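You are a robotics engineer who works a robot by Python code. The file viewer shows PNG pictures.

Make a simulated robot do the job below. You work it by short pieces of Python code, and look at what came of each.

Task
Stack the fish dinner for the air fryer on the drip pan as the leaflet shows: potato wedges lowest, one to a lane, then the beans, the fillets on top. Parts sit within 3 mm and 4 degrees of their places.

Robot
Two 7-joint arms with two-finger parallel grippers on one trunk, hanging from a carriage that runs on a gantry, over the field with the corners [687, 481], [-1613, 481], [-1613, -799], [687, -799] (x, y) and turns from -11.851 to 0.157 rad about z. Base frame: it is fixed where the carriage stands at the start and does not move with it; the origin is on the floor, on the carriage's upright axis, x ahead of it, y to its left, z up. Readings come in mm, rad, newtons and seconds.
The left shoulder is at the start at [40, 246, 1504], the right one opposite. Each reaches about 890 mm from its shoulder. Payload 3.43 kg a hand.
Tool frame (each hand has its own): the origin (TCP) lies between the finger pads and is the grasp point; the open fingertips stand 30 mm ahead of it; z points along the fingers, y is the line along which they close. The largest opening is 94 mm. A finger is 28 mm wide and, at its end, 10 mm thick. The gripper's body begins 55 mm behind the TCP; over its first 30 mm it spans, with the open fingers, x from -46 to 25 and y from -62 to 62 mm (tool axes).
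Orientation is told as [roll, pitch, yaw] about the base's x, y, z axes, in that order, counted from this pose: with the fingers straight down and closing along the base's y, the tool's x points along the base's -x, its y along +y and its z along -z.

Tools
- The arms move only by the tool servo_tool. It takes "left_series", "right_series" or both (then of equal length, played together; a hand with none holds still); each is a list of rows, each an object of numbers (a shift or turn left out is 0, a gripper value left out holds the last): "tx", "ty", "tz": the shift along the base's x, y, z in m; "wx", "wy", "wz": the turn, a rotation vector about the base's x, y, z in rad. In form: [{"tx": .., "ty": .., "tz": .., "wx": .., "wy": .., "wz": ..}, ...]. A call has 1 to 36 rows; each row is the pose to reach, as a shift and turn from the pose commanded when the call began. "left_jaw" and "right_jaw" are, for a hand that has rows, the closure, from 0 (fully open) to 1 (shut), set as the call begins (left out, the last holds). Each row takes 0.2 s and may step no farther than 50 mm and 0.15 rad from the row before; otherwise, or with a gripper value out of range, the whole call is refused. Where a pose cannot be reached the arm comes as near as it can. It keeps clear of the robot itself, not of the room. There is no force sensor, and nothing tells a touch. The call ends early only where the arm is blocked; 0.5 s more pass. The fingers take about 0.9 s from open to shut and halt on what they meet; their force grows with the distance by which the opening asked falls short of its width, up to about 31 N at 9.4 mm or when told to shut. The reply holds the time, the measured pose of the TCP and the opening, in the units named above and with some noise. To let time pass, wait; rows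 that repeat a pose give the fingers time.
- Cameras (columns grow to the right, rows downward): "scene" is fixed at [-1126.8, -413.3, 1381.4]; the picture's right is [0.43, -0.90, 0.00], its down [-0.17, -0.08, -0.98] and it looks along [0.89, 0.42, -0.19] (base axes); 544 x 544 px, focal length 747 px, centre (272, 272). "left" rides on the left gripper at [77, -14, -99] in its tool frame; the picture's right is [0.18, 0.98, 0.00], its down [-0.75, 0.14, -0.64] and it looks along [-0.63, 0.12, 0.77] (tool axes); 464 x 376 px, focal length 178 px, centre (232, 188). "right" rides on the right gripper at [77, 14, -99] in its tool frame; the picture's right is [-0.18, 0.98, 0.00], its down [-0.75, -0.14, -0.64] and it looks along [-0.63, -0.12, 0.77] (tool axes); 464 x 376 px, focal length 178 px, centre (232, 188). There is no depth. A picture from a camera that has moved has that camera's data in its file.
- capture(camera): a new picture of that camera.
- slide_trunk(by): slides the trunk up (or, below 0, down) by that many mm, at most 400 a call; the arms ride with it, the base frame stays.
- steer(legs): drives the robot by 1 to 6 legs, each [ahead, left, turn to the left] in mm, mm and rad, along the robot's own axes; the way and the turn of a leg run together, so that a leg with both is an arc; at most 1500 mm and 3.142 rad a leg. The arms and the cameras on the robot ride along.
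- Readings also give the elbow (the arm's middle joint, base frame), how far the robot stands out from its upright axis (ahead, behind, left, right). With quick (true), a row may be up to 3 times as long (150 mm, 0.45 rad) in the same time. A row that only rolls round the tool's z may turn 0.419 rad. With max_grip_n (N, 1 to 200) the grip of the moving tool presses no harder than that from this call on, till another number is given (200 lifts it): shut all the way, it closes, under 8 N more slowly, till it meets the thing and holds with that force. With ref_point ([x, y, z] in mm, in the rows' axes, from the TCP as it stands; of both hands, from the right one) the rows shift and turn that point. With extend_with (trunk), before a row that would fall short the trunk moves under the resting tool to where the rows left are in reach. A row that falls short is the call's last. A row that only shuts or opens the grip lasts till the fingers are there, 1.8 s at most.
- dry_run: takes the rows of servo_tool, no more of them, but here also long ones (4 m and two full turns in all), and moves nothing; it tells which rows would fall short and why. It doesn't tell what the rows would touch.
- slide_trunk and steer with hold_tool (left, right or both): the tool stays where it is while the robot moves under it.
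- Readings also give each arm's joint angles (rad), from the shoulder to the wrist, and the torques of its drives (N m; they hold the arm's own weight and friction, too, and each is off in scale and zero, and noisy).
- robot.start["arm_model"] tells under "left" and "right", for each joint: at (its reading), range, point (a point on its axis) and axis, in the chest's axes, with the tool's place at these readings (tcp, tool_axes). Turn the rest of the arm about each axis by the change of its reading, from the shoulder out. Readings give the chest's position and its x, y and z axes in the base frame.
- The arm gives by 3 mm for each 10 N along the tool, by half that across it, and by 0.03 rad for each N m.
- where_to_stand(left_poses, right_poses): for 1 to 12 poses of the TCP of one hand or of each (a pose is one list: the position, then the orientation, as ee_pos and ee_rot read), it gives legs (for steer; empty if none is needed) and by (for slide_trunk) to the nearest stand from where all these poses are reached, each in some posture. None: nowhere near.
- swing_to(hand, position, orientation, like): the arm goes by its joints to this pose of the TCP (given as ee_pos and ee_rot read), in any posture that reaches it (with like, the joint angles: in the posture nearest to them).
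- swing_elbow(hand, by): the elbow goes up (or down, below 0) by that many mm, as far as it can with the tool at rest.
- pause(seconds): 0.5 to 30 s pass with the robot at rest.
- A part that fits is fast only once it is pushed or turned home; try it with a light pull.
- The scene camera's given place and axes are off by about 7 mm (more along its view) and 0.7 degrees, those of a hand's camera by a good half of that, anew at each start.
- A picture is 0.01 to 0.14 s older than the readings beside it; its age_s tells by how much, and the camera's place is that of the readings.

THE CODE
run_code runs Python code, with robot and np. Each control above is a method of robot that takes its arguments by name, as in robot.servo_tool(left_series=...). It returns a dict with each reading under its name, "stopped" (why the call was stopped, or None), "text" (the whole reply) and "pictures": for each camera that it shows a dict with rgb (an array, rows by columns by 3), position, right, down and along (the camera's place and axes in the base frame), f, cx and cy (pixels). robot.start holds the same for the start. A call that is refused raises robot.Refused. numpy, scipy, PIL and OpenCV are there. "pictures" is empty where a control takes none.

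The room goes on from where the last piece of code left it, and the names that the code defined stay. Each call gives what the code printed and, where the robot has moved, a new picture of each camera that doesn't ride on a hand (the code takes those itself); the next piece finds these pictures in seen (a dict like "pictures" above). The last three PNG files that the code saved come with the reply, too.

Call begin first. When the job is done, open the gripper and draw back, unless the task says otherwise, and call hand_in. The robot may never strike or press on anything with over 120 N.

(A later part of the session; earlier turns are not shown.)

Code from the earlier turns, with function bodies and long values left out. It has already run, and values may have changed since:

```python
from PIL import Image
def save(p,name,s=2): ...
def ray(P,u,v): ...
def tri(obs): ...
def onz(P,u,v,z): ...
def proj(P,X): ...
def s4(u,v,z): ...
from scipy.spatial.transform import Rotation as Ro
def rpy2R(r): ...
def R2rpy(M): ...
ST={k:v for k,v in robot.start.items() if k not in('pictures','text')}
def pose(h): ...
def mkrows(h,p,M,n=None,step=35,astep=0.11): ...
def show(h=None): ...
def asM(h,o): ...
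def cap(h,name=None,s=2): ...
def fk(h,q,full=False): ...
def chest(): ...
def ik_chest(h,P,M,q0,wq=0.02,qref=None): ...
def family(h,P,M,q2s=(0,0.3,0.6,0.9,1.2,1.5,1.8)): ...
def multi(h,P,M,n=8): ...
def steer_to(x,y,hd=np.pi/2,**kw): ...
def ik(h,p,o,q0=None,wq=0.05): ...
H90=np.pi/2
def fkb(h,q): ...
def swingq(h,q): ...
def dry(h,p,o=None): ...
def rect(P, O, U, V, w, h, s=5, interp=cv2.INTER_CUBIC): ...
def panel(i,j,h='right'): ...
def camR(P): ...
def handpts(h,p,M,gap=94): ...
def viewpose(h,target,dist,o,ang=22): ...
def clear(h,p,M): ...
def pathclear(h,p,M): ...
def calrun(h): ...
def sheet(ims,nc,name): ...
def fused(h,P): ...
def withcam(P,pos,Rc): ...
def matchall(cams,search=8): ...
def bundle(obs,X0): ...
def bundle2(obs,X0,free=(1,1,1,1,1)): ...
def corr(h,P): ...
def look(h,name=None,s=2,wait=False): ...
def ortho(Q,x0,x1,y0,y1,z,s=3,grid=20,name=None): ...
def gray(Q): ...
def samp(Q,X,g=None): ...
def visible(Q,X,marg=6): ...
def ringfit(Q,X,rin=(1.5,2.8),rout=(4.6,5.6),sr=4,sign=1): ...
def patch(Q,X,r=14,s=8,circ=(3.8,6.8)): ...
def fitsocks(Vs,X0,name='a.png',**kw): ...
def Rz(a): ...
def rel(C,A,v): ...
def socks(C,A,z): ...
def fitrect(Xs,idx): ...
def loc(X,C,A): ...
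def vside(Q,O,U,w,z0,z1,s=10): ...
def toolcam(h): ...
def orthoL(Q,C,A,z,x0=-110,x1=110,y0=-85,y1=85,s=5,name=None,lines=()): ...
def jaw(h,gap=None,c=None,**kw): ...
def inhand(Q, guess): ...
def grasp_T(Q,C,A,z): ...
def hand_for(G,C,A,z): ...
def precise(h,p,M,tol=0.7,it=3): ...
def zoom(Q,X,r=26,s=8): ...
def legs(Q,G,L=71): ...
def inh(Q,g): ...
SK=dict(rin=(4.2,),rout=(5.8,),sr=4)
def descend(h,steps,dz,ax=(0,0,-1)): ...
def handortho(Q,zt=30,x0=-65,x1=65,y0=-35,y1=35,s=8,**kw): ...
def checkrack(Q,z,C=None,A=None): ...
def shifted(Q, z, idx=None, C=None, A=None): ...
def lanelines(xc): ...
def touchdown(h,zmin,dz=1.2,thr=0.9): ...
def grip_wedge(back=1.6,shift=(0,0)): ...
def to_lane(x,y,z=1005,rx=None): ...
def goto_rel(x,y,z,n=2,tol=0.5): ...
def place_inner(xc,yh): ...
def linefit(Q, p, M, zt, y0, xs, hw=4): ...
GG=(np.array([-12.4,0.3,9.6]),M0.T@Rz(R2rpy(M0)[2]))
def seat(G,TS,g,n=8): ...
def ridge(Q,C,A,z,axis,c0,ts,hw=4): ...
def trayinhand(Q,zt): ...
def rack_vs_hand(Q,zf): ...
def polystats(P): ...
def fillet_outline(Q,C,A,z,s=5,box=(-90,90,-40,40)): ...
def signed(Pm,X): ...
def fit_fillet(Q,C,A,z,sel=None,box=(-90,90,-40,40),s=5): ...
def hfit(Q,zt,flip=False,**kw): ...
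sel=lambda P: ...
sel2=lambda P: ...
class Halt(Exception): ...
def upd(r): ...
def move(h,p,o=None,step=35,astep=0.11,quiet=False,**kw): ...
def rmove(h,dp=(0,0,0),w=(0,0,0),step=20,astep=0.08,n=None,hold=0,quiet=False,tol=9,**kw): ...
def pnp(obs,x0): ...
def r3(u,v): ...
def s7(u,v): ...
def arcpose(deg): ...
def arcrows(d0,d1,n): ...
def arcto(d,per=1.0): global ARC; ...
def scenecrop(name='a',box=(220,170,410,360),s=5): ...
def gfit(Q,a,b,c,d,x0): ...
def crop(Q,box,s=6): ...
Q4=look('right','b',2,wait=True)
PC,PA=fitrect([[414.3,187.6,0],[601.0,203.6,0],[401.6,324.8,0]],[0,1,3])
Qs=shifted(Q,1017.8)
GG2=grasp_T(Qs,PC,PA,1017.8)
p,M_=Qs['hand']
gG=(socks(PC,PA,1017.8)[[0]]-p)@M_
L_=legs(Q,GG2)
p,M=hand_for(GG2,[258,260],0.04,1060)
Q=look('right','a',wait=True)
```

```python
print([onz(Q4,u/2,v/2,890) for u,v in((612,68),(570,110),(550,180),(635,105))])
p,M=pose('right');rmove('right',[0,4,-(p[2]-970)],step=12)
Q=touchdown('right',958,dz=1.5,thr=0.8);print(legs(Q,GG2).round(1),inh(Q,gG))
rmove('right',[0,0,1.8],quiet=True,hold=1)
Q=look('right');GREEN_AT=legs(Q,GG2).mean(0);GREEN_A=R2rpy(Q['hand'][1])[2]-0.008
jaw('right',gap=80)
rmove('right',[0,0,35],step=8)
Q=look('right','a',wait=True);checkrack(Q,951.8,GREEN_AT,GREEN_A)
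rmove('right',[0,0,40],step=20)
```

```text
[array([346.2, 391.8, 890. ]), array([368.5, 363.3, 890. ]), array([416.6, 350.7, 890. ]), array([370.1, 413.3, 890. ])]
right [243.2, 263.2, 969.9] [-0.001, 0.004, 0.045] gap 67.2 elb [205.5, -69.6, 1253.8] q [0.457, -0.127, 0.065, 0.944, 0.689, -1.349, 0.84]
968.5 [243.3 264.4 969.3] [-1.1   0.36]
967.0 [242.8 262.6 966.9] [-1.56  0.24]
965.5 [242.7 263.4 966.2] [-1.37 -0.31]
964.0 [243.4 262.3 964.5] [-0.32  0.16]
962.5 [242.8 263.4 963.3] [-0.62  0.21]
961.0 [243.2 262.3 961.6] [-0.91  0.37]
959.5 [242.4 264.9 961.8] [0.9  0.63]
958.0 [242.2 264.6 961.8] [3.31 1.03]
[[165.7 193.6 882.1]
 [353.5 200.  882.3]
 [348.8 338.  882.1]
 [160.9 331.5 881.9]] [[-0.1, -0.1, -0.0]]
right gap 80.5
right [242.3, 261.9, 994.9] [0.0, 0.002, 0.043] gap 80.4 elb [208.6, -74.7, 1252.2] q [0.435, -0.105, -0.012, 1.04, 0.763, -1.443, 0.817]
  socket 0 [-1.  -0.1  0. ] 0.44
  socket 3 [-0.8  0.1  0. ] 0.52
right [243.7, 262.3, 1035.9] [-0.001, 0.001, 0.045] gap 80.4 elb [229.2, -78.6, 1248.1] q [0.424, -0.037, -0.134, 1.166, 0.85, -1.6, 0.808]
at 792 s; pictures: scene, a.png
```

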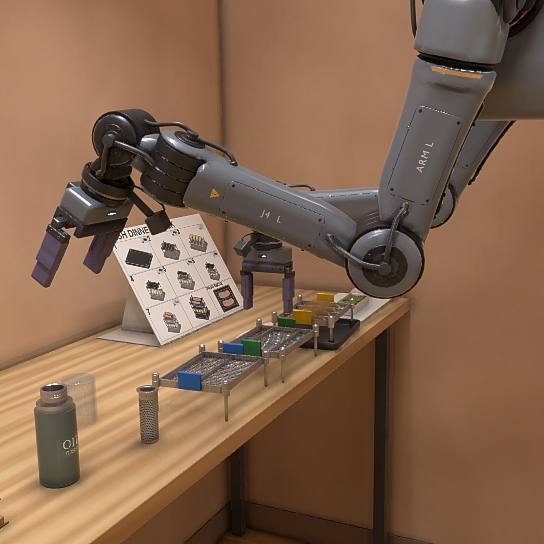

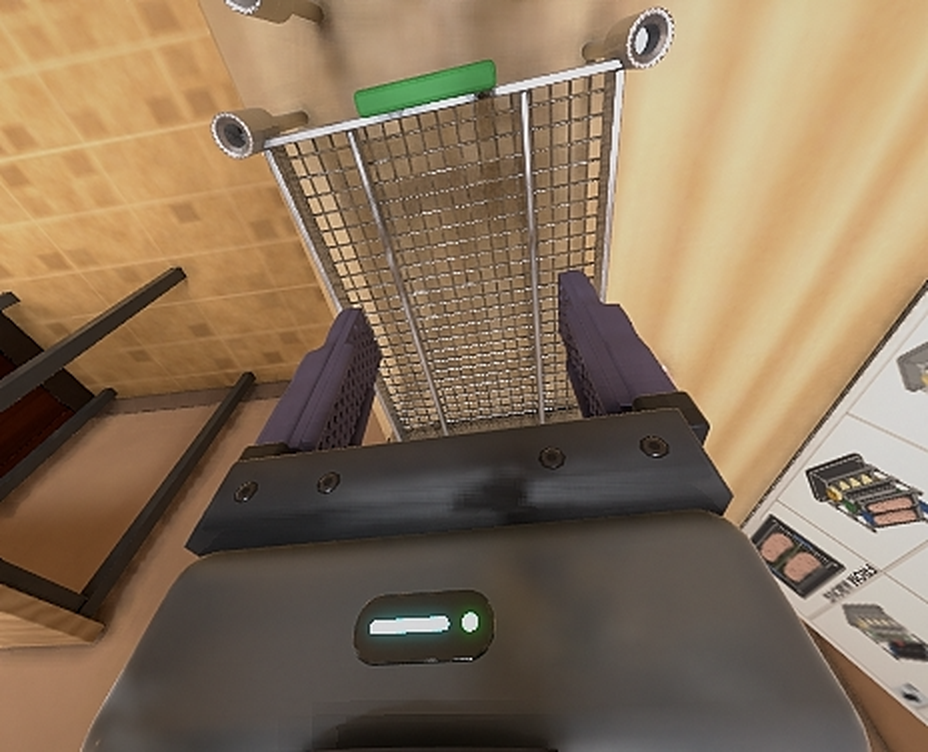

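```python
jaw('right',gap=94)
steer_to(170,-230);show()
move('right',[420,375,1025],[0,0,0.0],step=20);F_a=look('right','a',wait=True)
move('right',[470,375,1025],[0,0,0.0],step=20);F_b=look('right',wait=True)
ortho(F_a,320,520,310,440,890,s=6,name='b')
move('right',[420,290,1030],[0,0,0.0],step=20)
steer_to(262,-280)
move('right',rel(PC,PA,[0,5,1030]),[0,0,H90+PA],step=20)
Q=look('right',wait=True);checkrack(Q,957.8);Qs=shifted(Q,957.8);save(Q,'c.png')
```

```text
right gap 94.0
robot [171.1, -233.9, 1.566] [170.4, -232.5, 1544.4]
left [-160.2, 325.7, 1209.5] [0.001, -0.549, 1.571] gap 94.2 elb [-48.7, -81.0, 1222.5] q [0.241, -0.11, 0.347, 1.89, -0.218, -1.562, -0.143]
right [412.1, 315.8, 1035.5] [-0.001, 0.001, 0.051] gap 94.0 elb [399.4, -25.5, 1249.9] q [0.424, -0.038, -0.134, 1.166, 0.85, -1.6, 0.808]
right [420.0, 374.5, 1024.2] [0.001, 0.0, -0.006] gap 94.0 elb [386.4, 36.4, 1295.3] q [0.653, -0.101, 0.051, 0.787, 0.703, -1.4, 0.899]
right [468.9, 375.1, 1025.3] [0.002, 0.002, 0.004] gap 94.0 elb [408.3, 39.0, 1295.0] q [0.658, -0.04, 0.115, 0.787, 0.654, -1.405, 0.85]
right [421.1, 289.0, 1030.4] [0.004, 0.0, 0.004] gap 94.0 elb [410.3, -49.0, 1233.9] q [0.346, -0.007, -0.162, 1.267, 0.915, -1.63, 0.806]
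robot [258.4, -280.8, 1.57] [261.2, -280.3, 1544.7]
right [501.3, 269.6, 1029.8] [0.001, 0.007, 1.659] gap 94.0 elb [504.7, -94.3, 1236.1] q [0.361, -0.007, -0.028, 1.244, 0.103, -1.613, -0.162]
  socket 0 [ 2.4 -0.2  0. ] 0.54
  socket 1 [1.6 0.8 0. ] 0.25
at 807 s; pictures: scene, a.png, b.png, c.png
```

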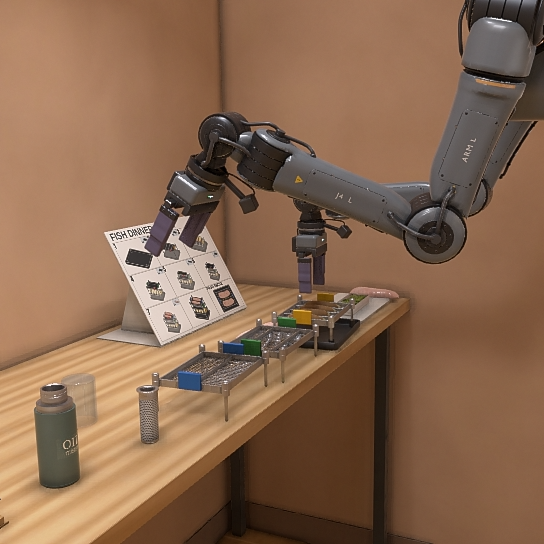

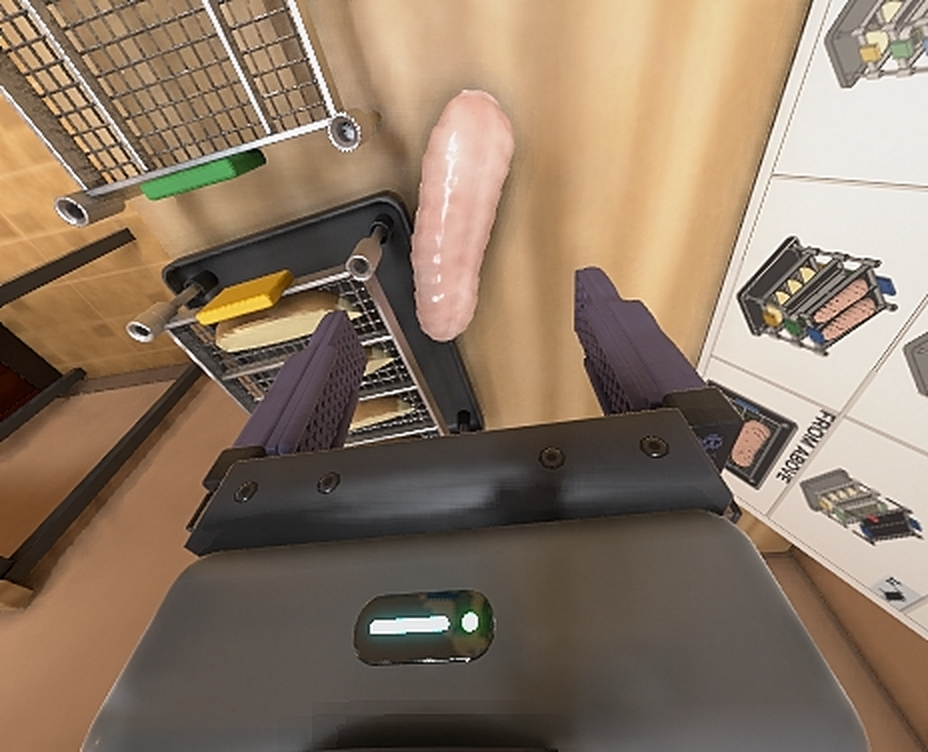

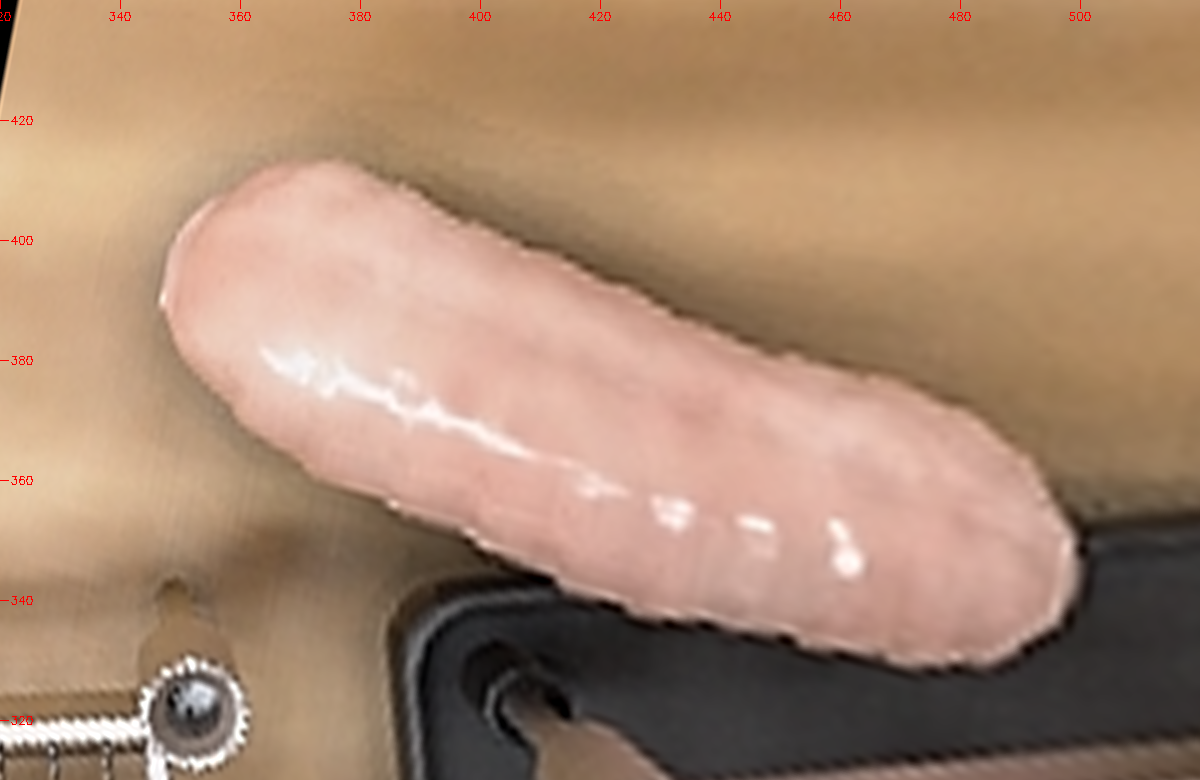

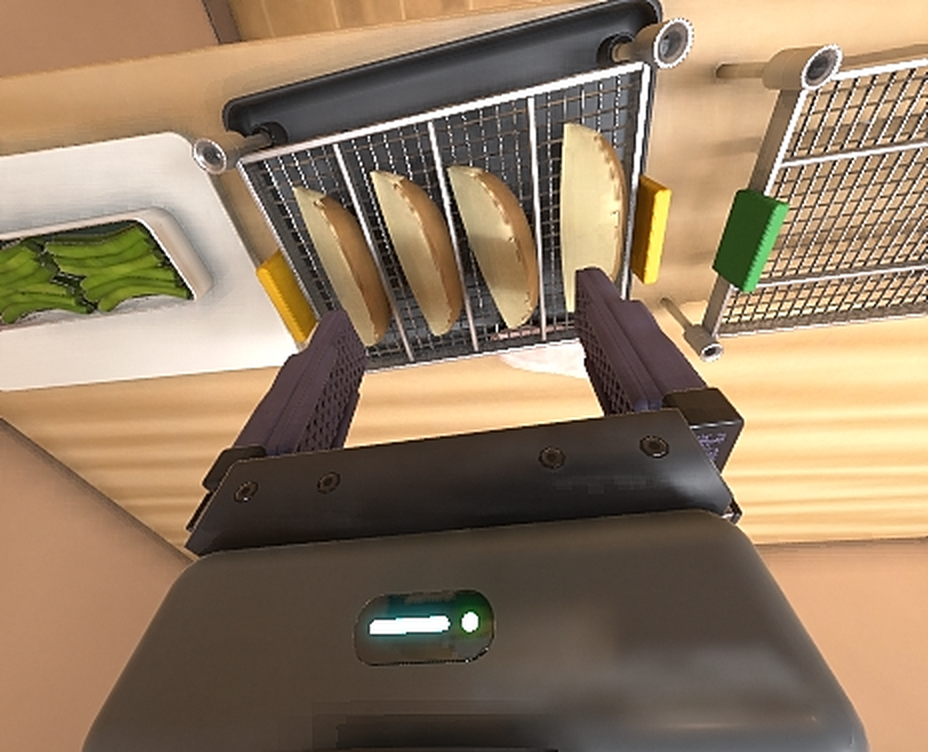

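```python
M90=rpy2R([0,0,H90+PA]);W=[]
for xc in(-65.8,-21.9,21.9,65.8):
    move('right',rel(PC,PA,[xc+14,22,1020]),M90,step=20,quiet=True);Q=look('right',wait=True);checkrack(Q,957.8);W.append(Q)
Xs=fitsocks(W,socks(PC,PA,957.8),name='b.png',**SK)
```

```text
  socket 1 [1.8 2.2 0. ] 0.31
  socket 2 [-1.4  3.5  0. ] 0.19
  socket 3 [1. 1. 0.] 0.48
  socket 1 [2.6 1.4 0. ] 0.28
  socket 1 [1.5 1.5 0. ] 0.29
  socket 2 [-0.5  2.   0. ] 0.3
  socket 3 [1.2 0.5 0. ] 0.38
  socket 1 [2.3 0.7 0. ] 0.42
  socket 2 [0.9 0.2 0. ] 0.35
  socket 3 [ 2.5 -0.8  0. ] 0.41
    [603.  206.  957.8] 0.31    [603.8 205.2 957.8] 0.28    [602.7 205.3 957.8] 0.29    [603.5 204.5 957.8] 0.42
 (array([603.2, 205.2, 957.8]), [0.8, 0.4, 0.5, 0.8])
    [587.7 344.8 957.8] 0.19    [588.6 343.3 957.8] 0.3    [590.  341.5 957.8] 0.35
 (array([590.3, 346.2, 954.1]), [1.4, 0.2, 1.4])
    [402.8 325.8 957.8] 0.48    [403.  325.3 957.8] 0.38    [404.3 324.  957.8] 0.41
 (array([402.7, 325.7, 956.9]), [0.7, 0.3, 0.9])
at 813 s; pictures: scene, b.png
```

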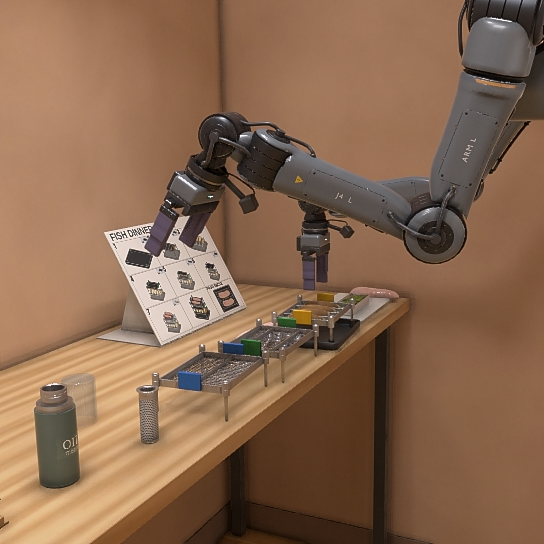

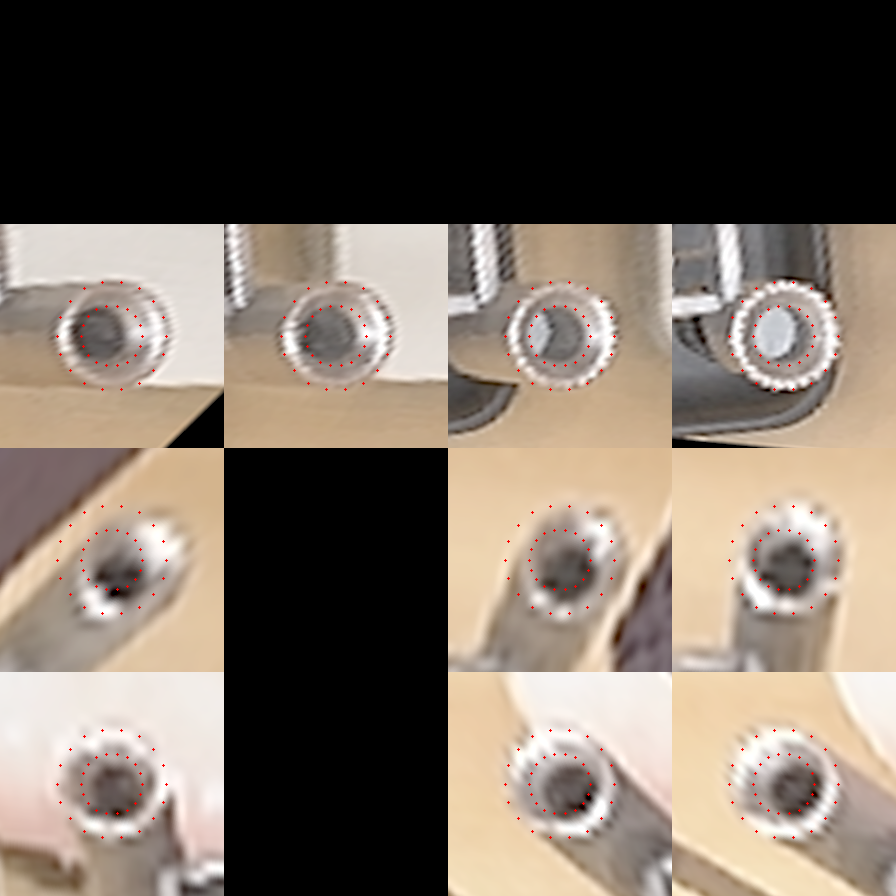

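```python
PC,PA=fitrect([[416.3,187.4,0],[603.2,205.0,0],[589.8,342.2,0],[403.3,325.2,0]],[0,1,2,3])
ims=[]
for xc,Q in zip((-65.8,-21.9,21.9,65.8),W):
    Qs=shifted(Q,957.8)
    print([ridge(Qs,PC,PA,944.8,1,x,np.arange(-55,40,10),hw=3) for x in (-43.9,0,43.9) if abs(x-xc)<30],ridge(Qs,PC,PA,948.6,0,-64.1,xc+np.arange(-20,21,8),hw=3))
    ims.append(orthoL(Qs,PC,PA,938,xc-26,xc+26,-70,70,s=7,lines=lanelines(xc)))
sheet(ims,4,'a.png')
```

```text
C [503.15 264.95] A 0.0936 res [[0.3, -0.1], [0.0, -0.0], [-0.5, -0.2], [0.2, 0.3]]
[(np.float64(-0.005), np.float64(-43.7), np.float64(0.16))] (np.float64(-0.0075), np.float64(-65.1), np.float64(0.15))
[(np.float64(-0.0037), np.float64(-43.8), np.float64(0.06)), (np.float64(-0.0038), np.float64(0.09), np.float64(0.1))] (np.float64(0.0008), np.float64(-64.44), np.float64(0.01))
[(np.float64(-0.0017), np.float64(0.57), np.float64(0.08)), (np.float64(0.0023), np.float64(44.55), np.float64(0.08))] (np.float64(0.0003), np.float64(-64.51), np.float64(0.01))
[(np.float64(-0.002), np.float64(44.31), np.float64(0.1))] (np.float64(-0.0001), np.float64(-64.16), np.float64(0.01))
at 813 s; pictures: a.png
```

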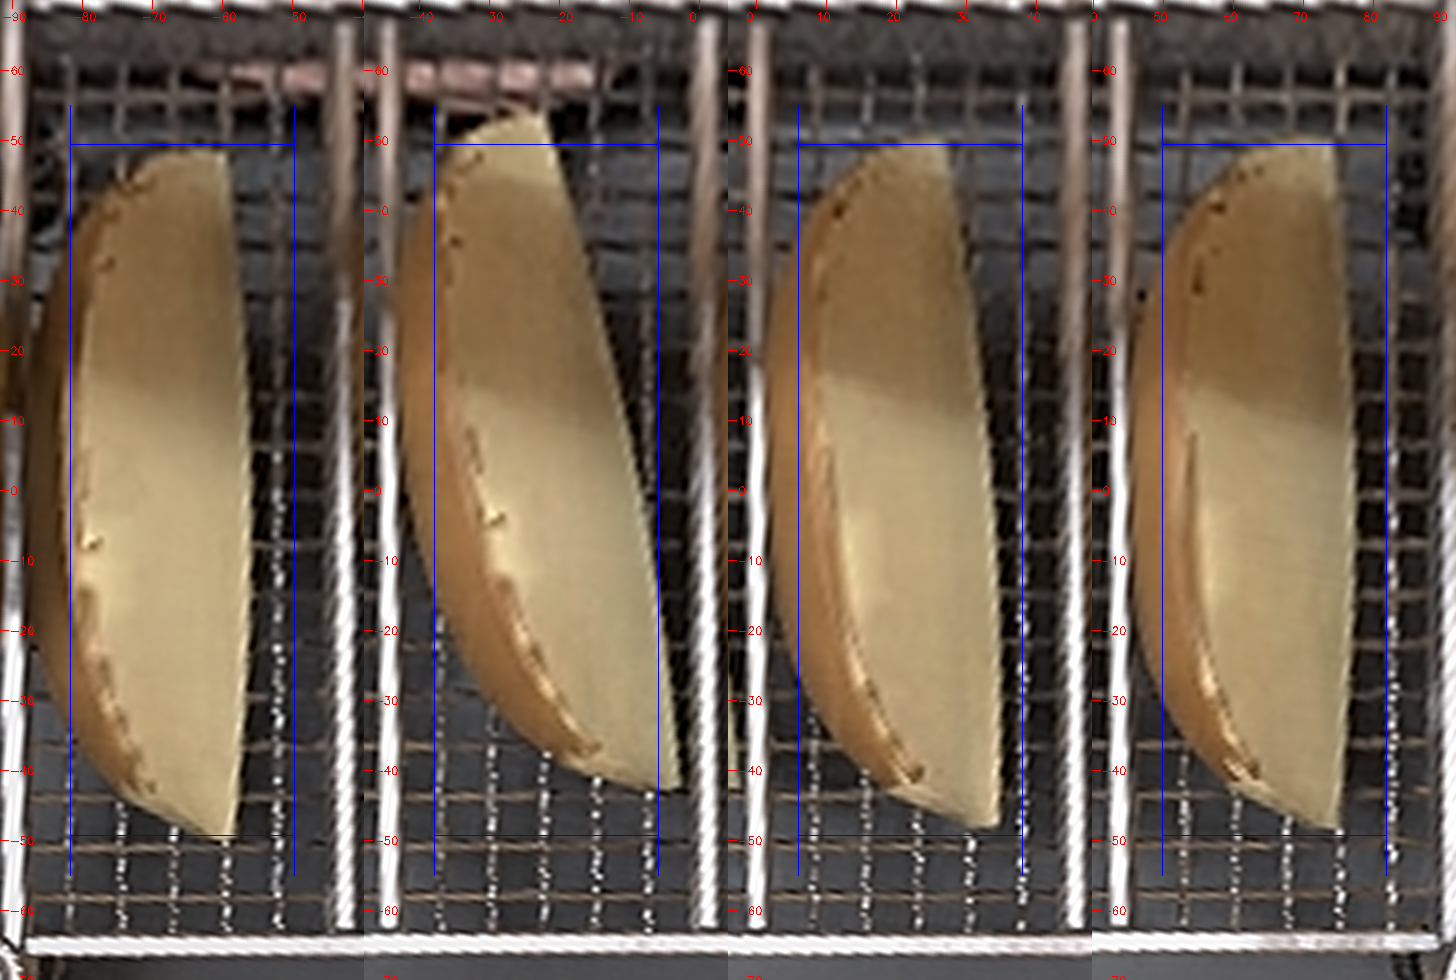

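```python
ims=[]
for z in (954,958,962):
    for i in (1,3):
        Qs=shifted(W[i],957.8);ims.append(orthoL(Qs,PC,PA,z,-5,40,-60,60,s=5))
sheet(ims,6,'a.png')
print([loc(Q['position'],PC,PA) for Q in W])
handortho(W[1],zt=30,x0=-30,x1=30,y0=-70,y1=70,s=7,name='b')
```

```text
[array([ -71. ,  -56.3, 1125.4]), array([ -24.8,  -58.6, 1123.7]), array([  16.1,  -55.9, 1125.6]), array([  62.8,  -59. , 1123. ])]
at 813 s; pictures: a.png, b.png
```

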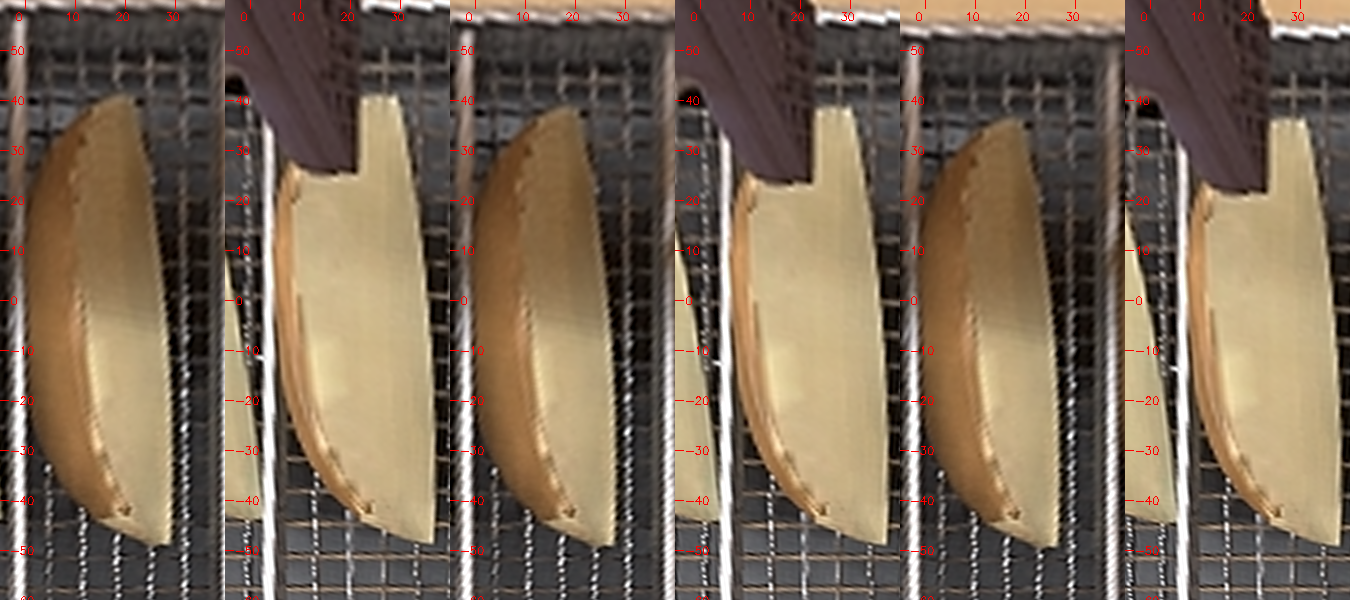

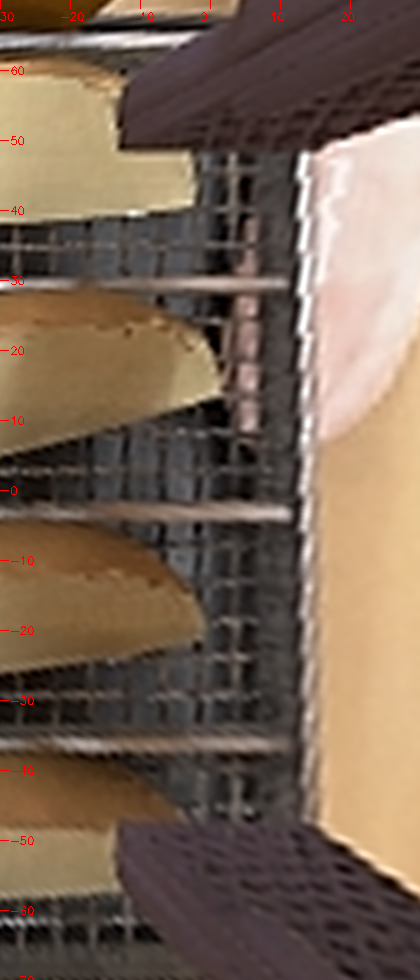

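```python
from scipy import ndimage as ndi
LANES=(-65.8,-21.9,21.9,65.8)
def wmeas(Qs,xc,ymax=None,quiet=False,z=938.5):
    s=6;x0,x1,y0,y1=xc-22,xc+23,-62,62;R=Rz(PA)
    im=rect(Qs,rel(PC,PA,[x0,y0,z]),R[:,0],R[:,1],x1-x0,y1-y0,s=s).astype(float)
    f=ndi.gaussian_filter((im[...,0]+im[...,1])/2-im[...,2],1.5)
    m=f>max(20,0.5*np.median(f[int(70*s):int(85*s),int(18*s):int(28*s)]))
    m=ndi.binary_opening(m,np.ones((9,9)));lb,n=ndi.label(m);m=lb==np.argmax(np.bincount(lb.ravel())[1:])+1
    ys=y1-(np.arange(m.shape[0])+.5)/s;ok=m.any(1);xr=x0+(m.shape[1]-np.argmax(m[:,::-1],1))/s
    yn,yf=ys[ok].min(),ys[ok].max();yc=(yn+yf)/2 if ymax is None else yn+49
    sel=ok&(ys>yn+4)&(ys<(yf-5 if ymax is None else ymax));u=ys[sel]-yc
    if ymax is None: b,a,c=np.polyfit(u,xr[sel],2)
    else: b=-0.0012;a,c=np.polyfit(u,xr[sel]-b*u*u,1)
    ang=-np.degrees(np.arctan(a));cx=c-16.2*np.cos(np.radians(ang));cy=yc-14*np.sin(np.radians(ang))
    if not quiet: print('lane',xc,'dx %.1f dy %.1f ang %.1f'%(cx-xc,cy,ang),'len %.1f b %.4f'%(yf-yn,b))
    return cx-xc,cy,ang
for xc,Q in zip(LANES,W): wmeas(shifted(Q,957.8),xc)
jaw('right',gap=26)
M90=rpy2R([0,0,H90+PA])
Q=to_lane(45.3-1.5+13,0,1005);save(Q,'a.png');wmeas(Q,65.8,ymax=-16)
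```

```text
lane -65.8 dx -6.4 dy -1.1 ang 1.1 len 98.2 b -0.0014
lane -21.9 dx -3.8 dy 3.1 ang 11.6 len 97.0 b -0.0012
lane 21.9 dx -4.5 dy -0.3 ang 4.7 len 97.5 b -0.0012
lane 65.8 dx -4.8 dy 0.7 ang 0.7 len 97.5 b -0.0012
right gap 26.0
  socket 1 [-0.2 -0.6  0. ] 0.33
  socket 2 [-4.5  1.9  0. ] 0.09
  socket 3 [ 1.  -1.3  0. ] 0.29
[5.770e+01 1.000e-01 9.938e+02] [ 0.00198842  0.00080475 -0.00453015]
lane 65.8 dx -5.0 dy 0.1 ang 1.3 len 99.7 b -0.0012
at 819 s; pictures: scene, a.png
```

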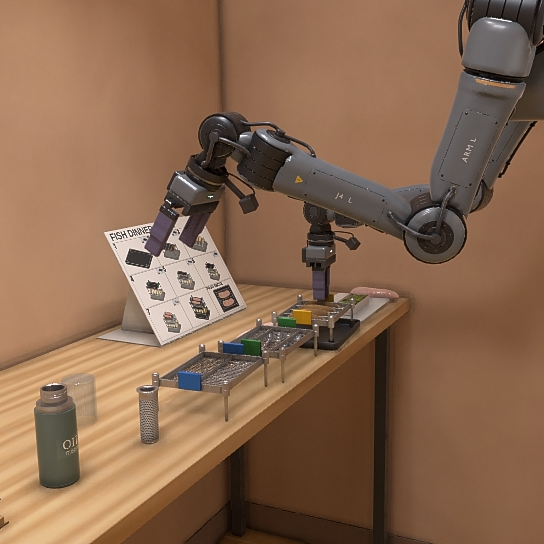

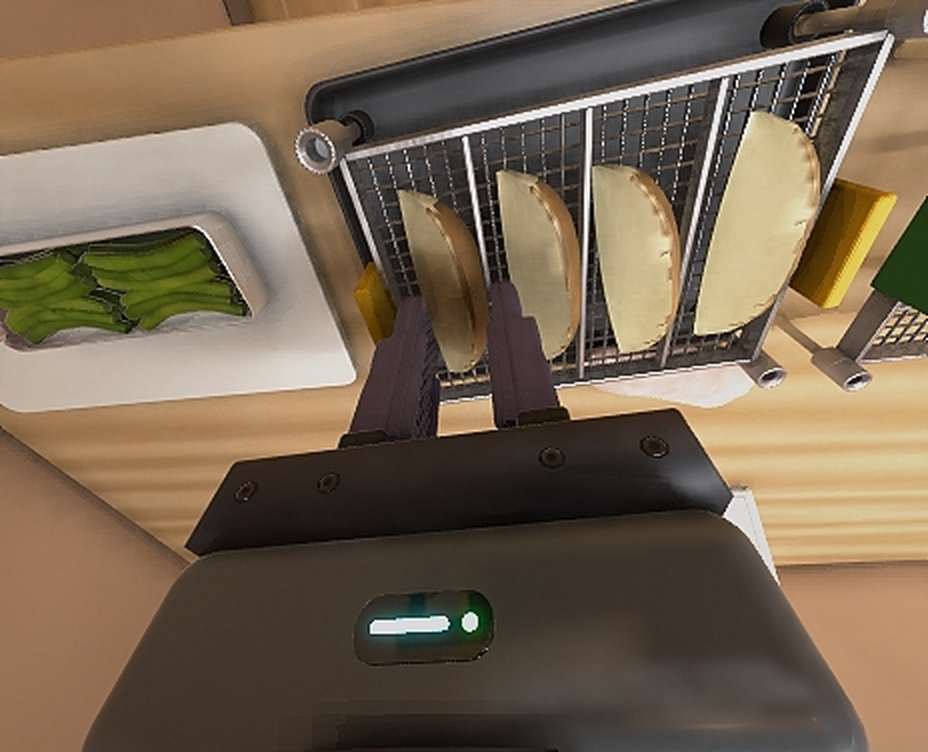

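```python
def wlook(xc,ymax=-17):
    Q=shifted(look('right',wait=False),957.8);print('hand',loc(Q['hand'][0],PC,PA),round(R2rpy(Q['hand'][1])[2]-H90-PA,3),end='  ');return Q,wmeas(Q,xc,ymax=ymax)
def pushx(xc,goal=-0.5,nmax=9,dy=0):
    Q,m=wlook(xc)
    for i in range(nmax):
        if m[0]>=goal: break
        d=min(1.5,max(0.7,-m[0]))
        rmove('right',Rz(PA)@[d,dy*d,0],quiet=True,hold=1);Q,m=wlook(xc)
    return Q
Q=goto_rel(57.3,0,980,n=2)
Q=pushx(65.8);save(Q,'a.png')
```

```text
[ 5.700e+01 -2.000e-01  9.809e+02] [21.59, 1.2, 0.57, 7.31, -0.18, 0.14, 0.01]
hand [ 5.700e+01 -2.000e-01  9.809e+02] -0.004  lane 65.8 dx -4.6 dy 0.3 ang 0.7 len 109.5 b -0.0012
hand [5.800e+01 2.000e-01 9.804e+02] -0.003  lane 65.8 dx -5.0 dy 0.3 ang 1.2 len 100.2 b -0.0012
hand [ 5.93e+01 -6.00e-01  9.81e+02] -0.003  lane 65.8 dx -5.0 dy -0.1 ang 1.4 len 101.8 b -0.0012
hand [6.130e+01 4.000e-01 9.809e+02] -0.004  lane 65.8 dx -4.8 dy 0.3 ang 1.0 len 101.2 b -0.0012
hand [ 6.360e+01 -2.000e-01  9.806e+02] -0.005  lane 65.8 dx -3.2 dy 0.2 ang 1.4 len 100.5 b -0.0012
hand [ 6.470e+01 -6.000e-01  9.813e+02] -0.004  lane 65.8 dx -2.0 dy 0.1 ang 1.5 len 100.8 b -0.0012
hand [ 6.570e+01 -4.000e-01  9.812e+02] -0.004  lane 65.8 dx -0.9 dy 0.3 ang 1.3 len 100.8 b -0.0012
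hand [ 66.5  -0.  981.4] -0.004  lane 65.8 dx -0.0 dy 0.3 ang 1.4 len 101.3 b -0.0012
at 825 s; pictures: scene, a.png
```

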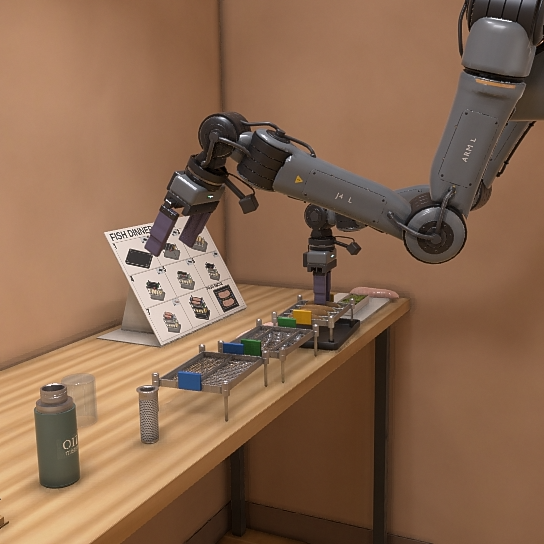

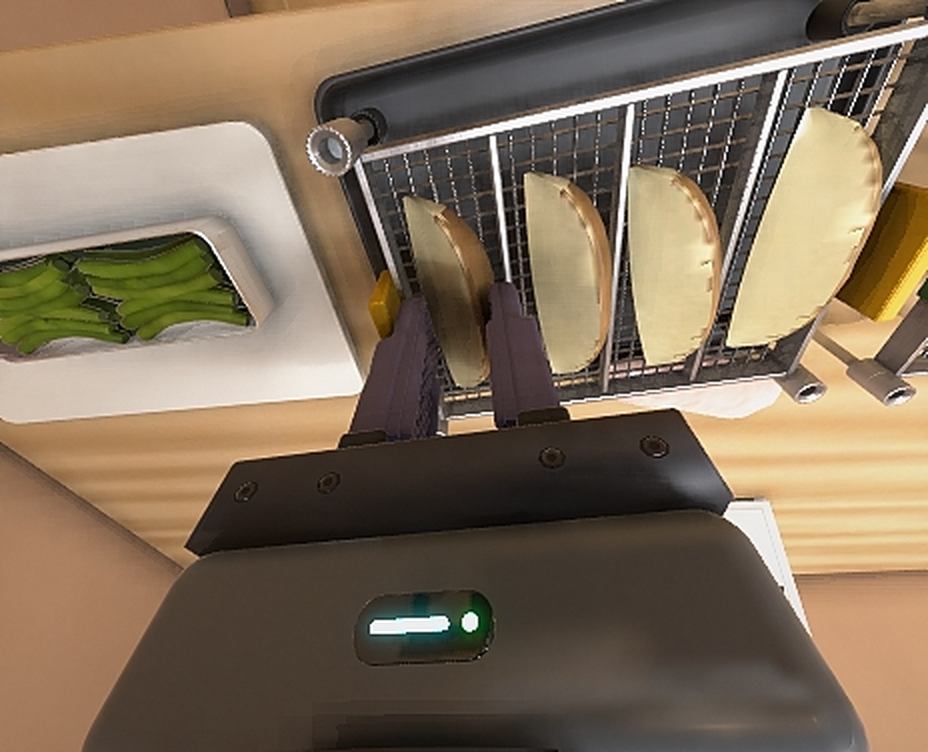

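```python
def off_wedge():
    rmove('right',Rz(PA)@[-2.5,0,1],quiet=True,hold=1);rmove('right',[0,0,22],step=6,quiet=True)
off_wedge()
move('right',rel(PC,PA,[13,22,1003]),M90,step=12,quiet=True)
Q=goto_rel(13,22,994,n=2);wmeas(Q,21.9,ymax=4)
Q=goto_rel(13,22,980,n=2)
def pushx(xc,goal=-0.5,nmax=9,dy=0,ymax=-17,amin=-99):
    Q,m=wlook(xc,ymax)
    for i in range(nmax):
        if m[0]>=goal or m[2]<amin: break
        d=min(1.5,max(0.7,-m[0]))
        rmove('right',Rz(PA)@[d,dy*d,0],quiet=True,hold=1);Q,m=wlook(xc,ymax)
    return Q
Q=pushx(21.9,ymax=4,amin=-0.5);save(Q,'a.png')
```

```text
[ 13.8  22.  994.1] [22.27, -0.84, 0.25, 7.21, -0.15, 0.13, 0.01]
lane 21.9 dx -5.1 dy 0.5 ang 4.6 len 98.0 b -0.0012
[ 14.5  21.9 978.3] [22.94, -0.66, 0.62, 7.24, -0.16, 0.11, 0.02]
hand [ 14.5  21.9 978.3] -0.004  lane 21.9 dx -4.8 dy -0.1 ang 4.8 len 70.7 b -0.0012
hand [ 15.2  22.4 978.5] -0.005  lane 21.9 dx -5.0 dy 0.1 ang 4.6 len 72.0 b -0.0012
hand [ 16.6  22.6 978.9] -0.004  lane 21.9 dx -5.2 dy 0.1 ang 4.8 len 74.5 b -0.0012
hand [ 18.2  22.1 978.9] -0.004  lane 21.9 dx -4.3 dy -0.0 ang 4.6 len 97.3 b -0.0012
hand [ 20.2  21.7 979.1] -0.004  lane 21.9 dx -2.5 dy -0.5 ang 3.7 len 75.0 b -0.0012
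hand [ 21.4  22.  978.8] -0.004  lane 21.9 dx -1.5 dy -0.3 ang 3.1 len 75.5 b -0.0012
hand [ 23.3  21.8 978.7] -0.005  lane 21.9 dx 0.1 dy -0.5 ang 2.4 len 75.2 b -0.0012
at 838 s; pictures: scene, a.png
```

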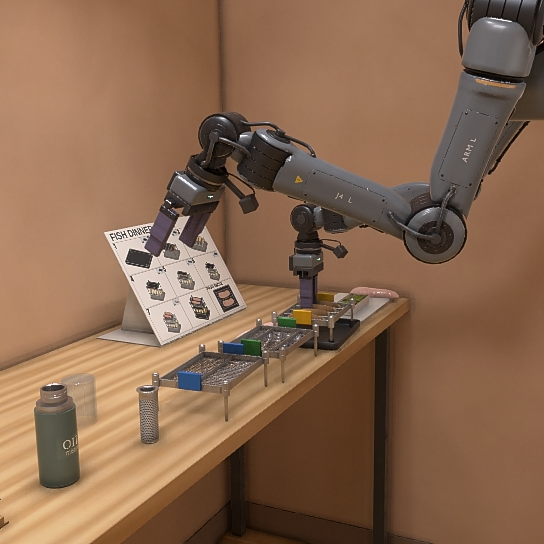

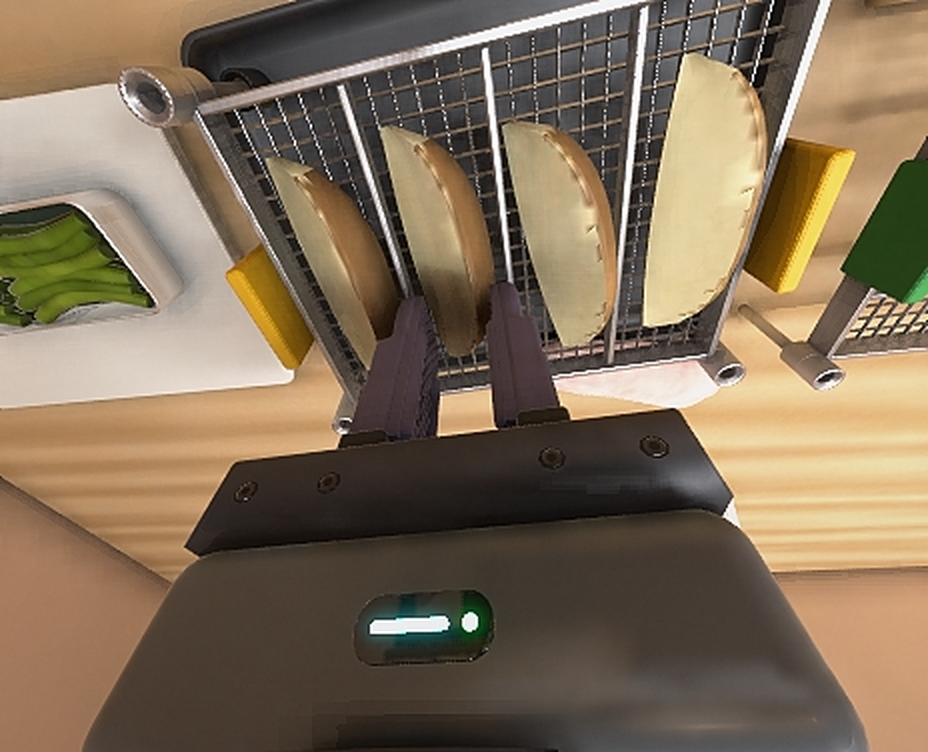

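```python
off_wedge()
def over_wedge(xc,m,z,u=-21):
    a=np.radians(m[2]);c=np.array([xc+m[0],m[1],0])+Rz(a)@[16.2+u,0,0]
    return c[0],c[1],z,a
def goto_rel2(x,y,z,a,n=2,tol=0.5,step=4):
    M=rpy2R([0,0,H90+PA+a])
    for i in range(n):
        Q=shifted(look('right',wait=True),957.8);d=rel(PC,PA,[x,y,z])-Q['hand'][0];w=Ro.from_matrix(M@Q['hand'][1].T).as_rotvec()
        if np.abs(d[:2]).max()<tol and abs(d[2])<0.8 and np.linalg.norm(w)<0.008: break
        rmove('right',d,w*np.array([.5,.5,1]),step=step,astep=0.04,quiet=True,hold=1)
    Q=shifted(look('right',wait=True),957.8);print(loc(Q['hand'][0],PC,PA),round(np.degrees(R2rpy(Q['hand'][1])[2]-H90-PA),1),ST['right_joint torques']);return Q
m2=(-3.8,3.1,11.6)
Q=goto_rel2(*over_wedge(-21.9,m2,1002),n=1,step=12)
Q=goto_rel2(*over_wedge(-21.9,m2,993));print(wmeas(Q,-21.9,ymax=-14))
Q=goto_rel2(*over_wedge(-21.9,m2,978));print(wmeas(Q,-21.9,ymax=-14));save(Q,'a.png')
```

```text
[ -31.2    3.2 1002.7] 11.9 [21.25, -1.35, 0.86, 7.32, -0.17, 0.17, 0.05]
[-30.2   1.9 992.5] 11.5 [21.01, -1.84, 0.67, 7.33, -0.15, 0.13, 0.01]
lane -21.9 dx -4.0 dy 3.1 ang 11.6 len 102.0 b -0.0012
(np.float64(-4.011822716151229), np.float64(3.09018447883832), np.float64(11.647595604674766))
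[-29.6   2.1 978.3] 11.8 [21.29, -2.26, 0.58, 7.44, -0.15, 0.13, 0.06]
lane -21.9 dx -3.5 dy 3.0 ang 11.4 len 102.0 b -0.0012
(np.float64(-3.5469094679025517), np.float64(2.973272678660565), np.float64(11.439767064245899))
at 848 s; pictures: scene, a.png
```

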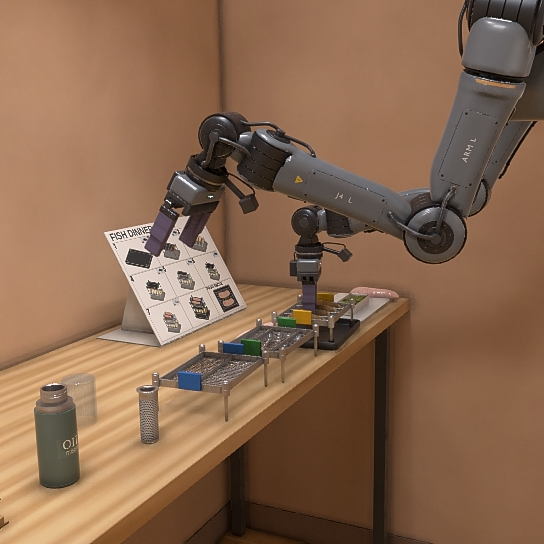

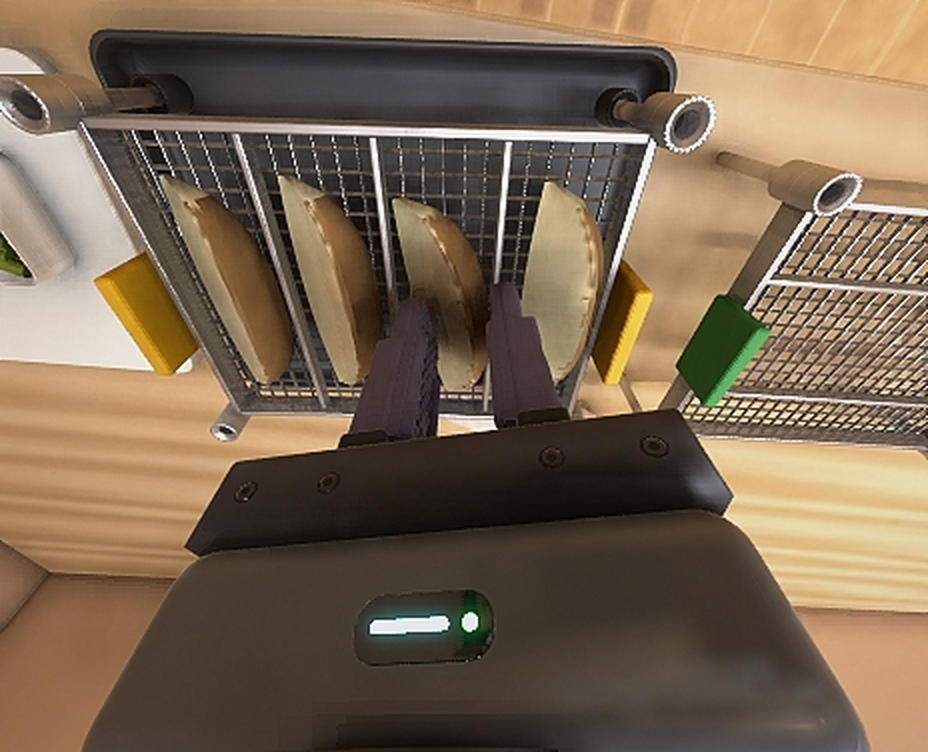

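```python
jaw('right',gap=14,max_grip_n=3);upd(robot.pause(seconds=0.6));print(ST['right_finger_gap'])
Q,m=wlook(-21.9,-16);ims=[crop(Q,(150,60,310,220),4)]
rmove('right',Rz(PA)@[1.2,-0.7,0],[0,0,-np.radians(4)],n=3,quiet=True,hold=1)
Q,m=wlook(-21.9,-16);print(ST['right_finger_gap'],ST['right_joint torques']);ims.append(crop(Q,(150,60,310,220),4));sheet(ims,2,'a.png')
```

```text
right gap 17.8
17.8
hand [-29.8   2.3 978.9] 0.206  lane -21.9 dx -3.3 dy 3.4 ang 11.5 len 49.7 b -0.0012
hand [-28.6   1.6 978.9] 0.139  lane -21.9 dx -2.2 dy 2.4 ang 10.2 len 51.2 b -0.0012
17.8 [19.44, -2.13, 1.07, 6.17, 0.01, -0.03, 0.11]
at 852 s; pictures: scene, a.png
```

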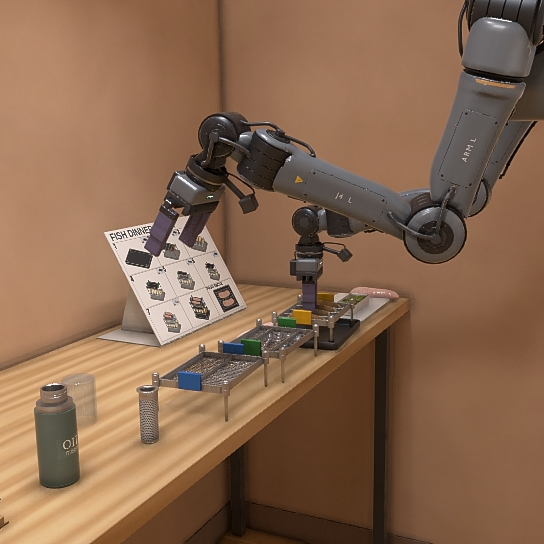

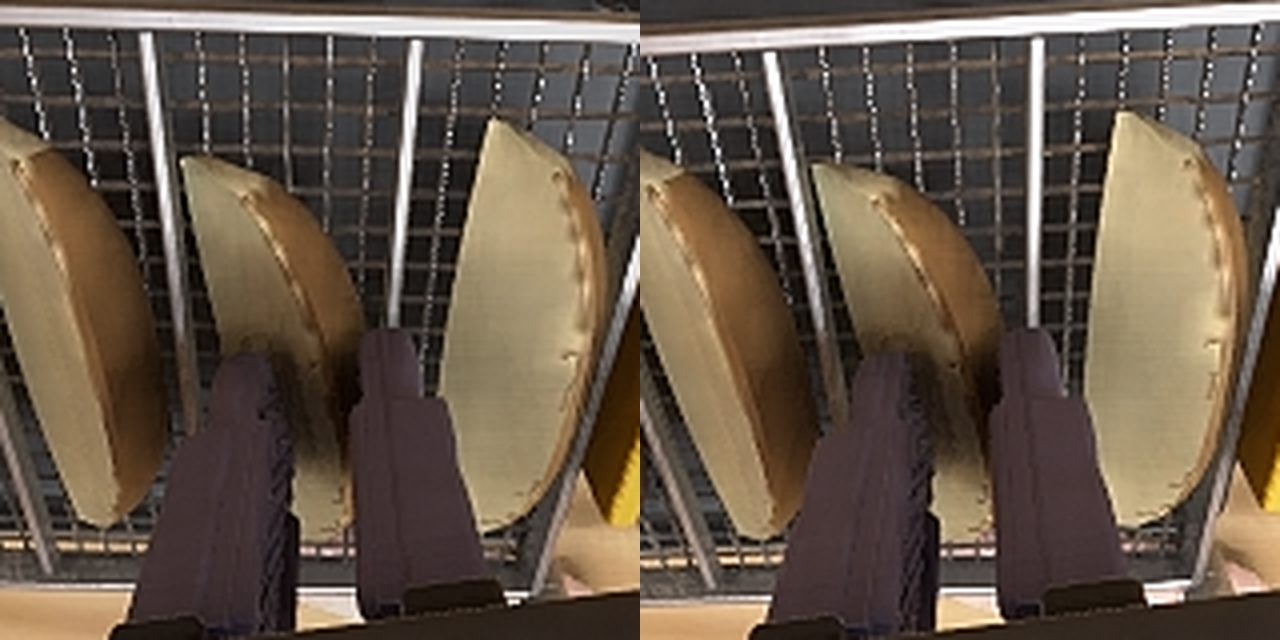

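```python
rmove('right',[0,0,1.0],quiet=True,hold=1);Q,m=wlook(-21.9,-16);print(ST['right_finger_gap'],ST['right_joint torques'])
for i in range(3):
    da=-min(4,m[2]);d=np.array([-m[0],-m[1],0])*0.4
    rmove('right',Rz(PA)@d,[0,0,np.radians(da)],n=3,quiet=True,hold=1)
    Q,m=wlook(-21.9,-16);print(ST['right_finger_gap'],ST['right_joint torques'])
    if m[2]<0.6: break
Image.fromarray(crop(Q,(110,40,350,220),4)).save('a.png')
```

```text
hand [-28.5   1.5 978.9] 0.138  lane -21.9 dx -2.4 dy 2.3 ang 10.6 len 51.2 b -0.0012
17.8 [20.99, -2.08, 1.03, 6.7, -0.2, 0.03, 0.01]
hand [-2.760e+01  7.000e-01  9.804e+02] 0.067  lane -21.9 dx -1.2 dy 1.1 ang 6.7 len 48.8 b -0.0012
13.7 [18.57, -2.4, 0.3, 6.32, -0.26, 0.15, 0.03]
hand [-2.79e+01  8.00e-01  9.81e+02] -0.009  lane -21.9 dx -0.9 dy 0.5 ang 2.2 len 50.7 b -0.0012
13.1 [17.6, -2.43, 0.71, 5.43, -0.31, 0.14, 0.04]
hand [-2.680e+01  3.000e-01  9.802e+02] -0.045  lane -21.9 dx -0.2 dy 0.6 ang -0.8 len 52.7 b -0.0012
13.5 [17.7, -1.38, 0.61, 5.88, -0.15, 0.19, 0.03]
at 857 s; pictures: scene, a.png
```

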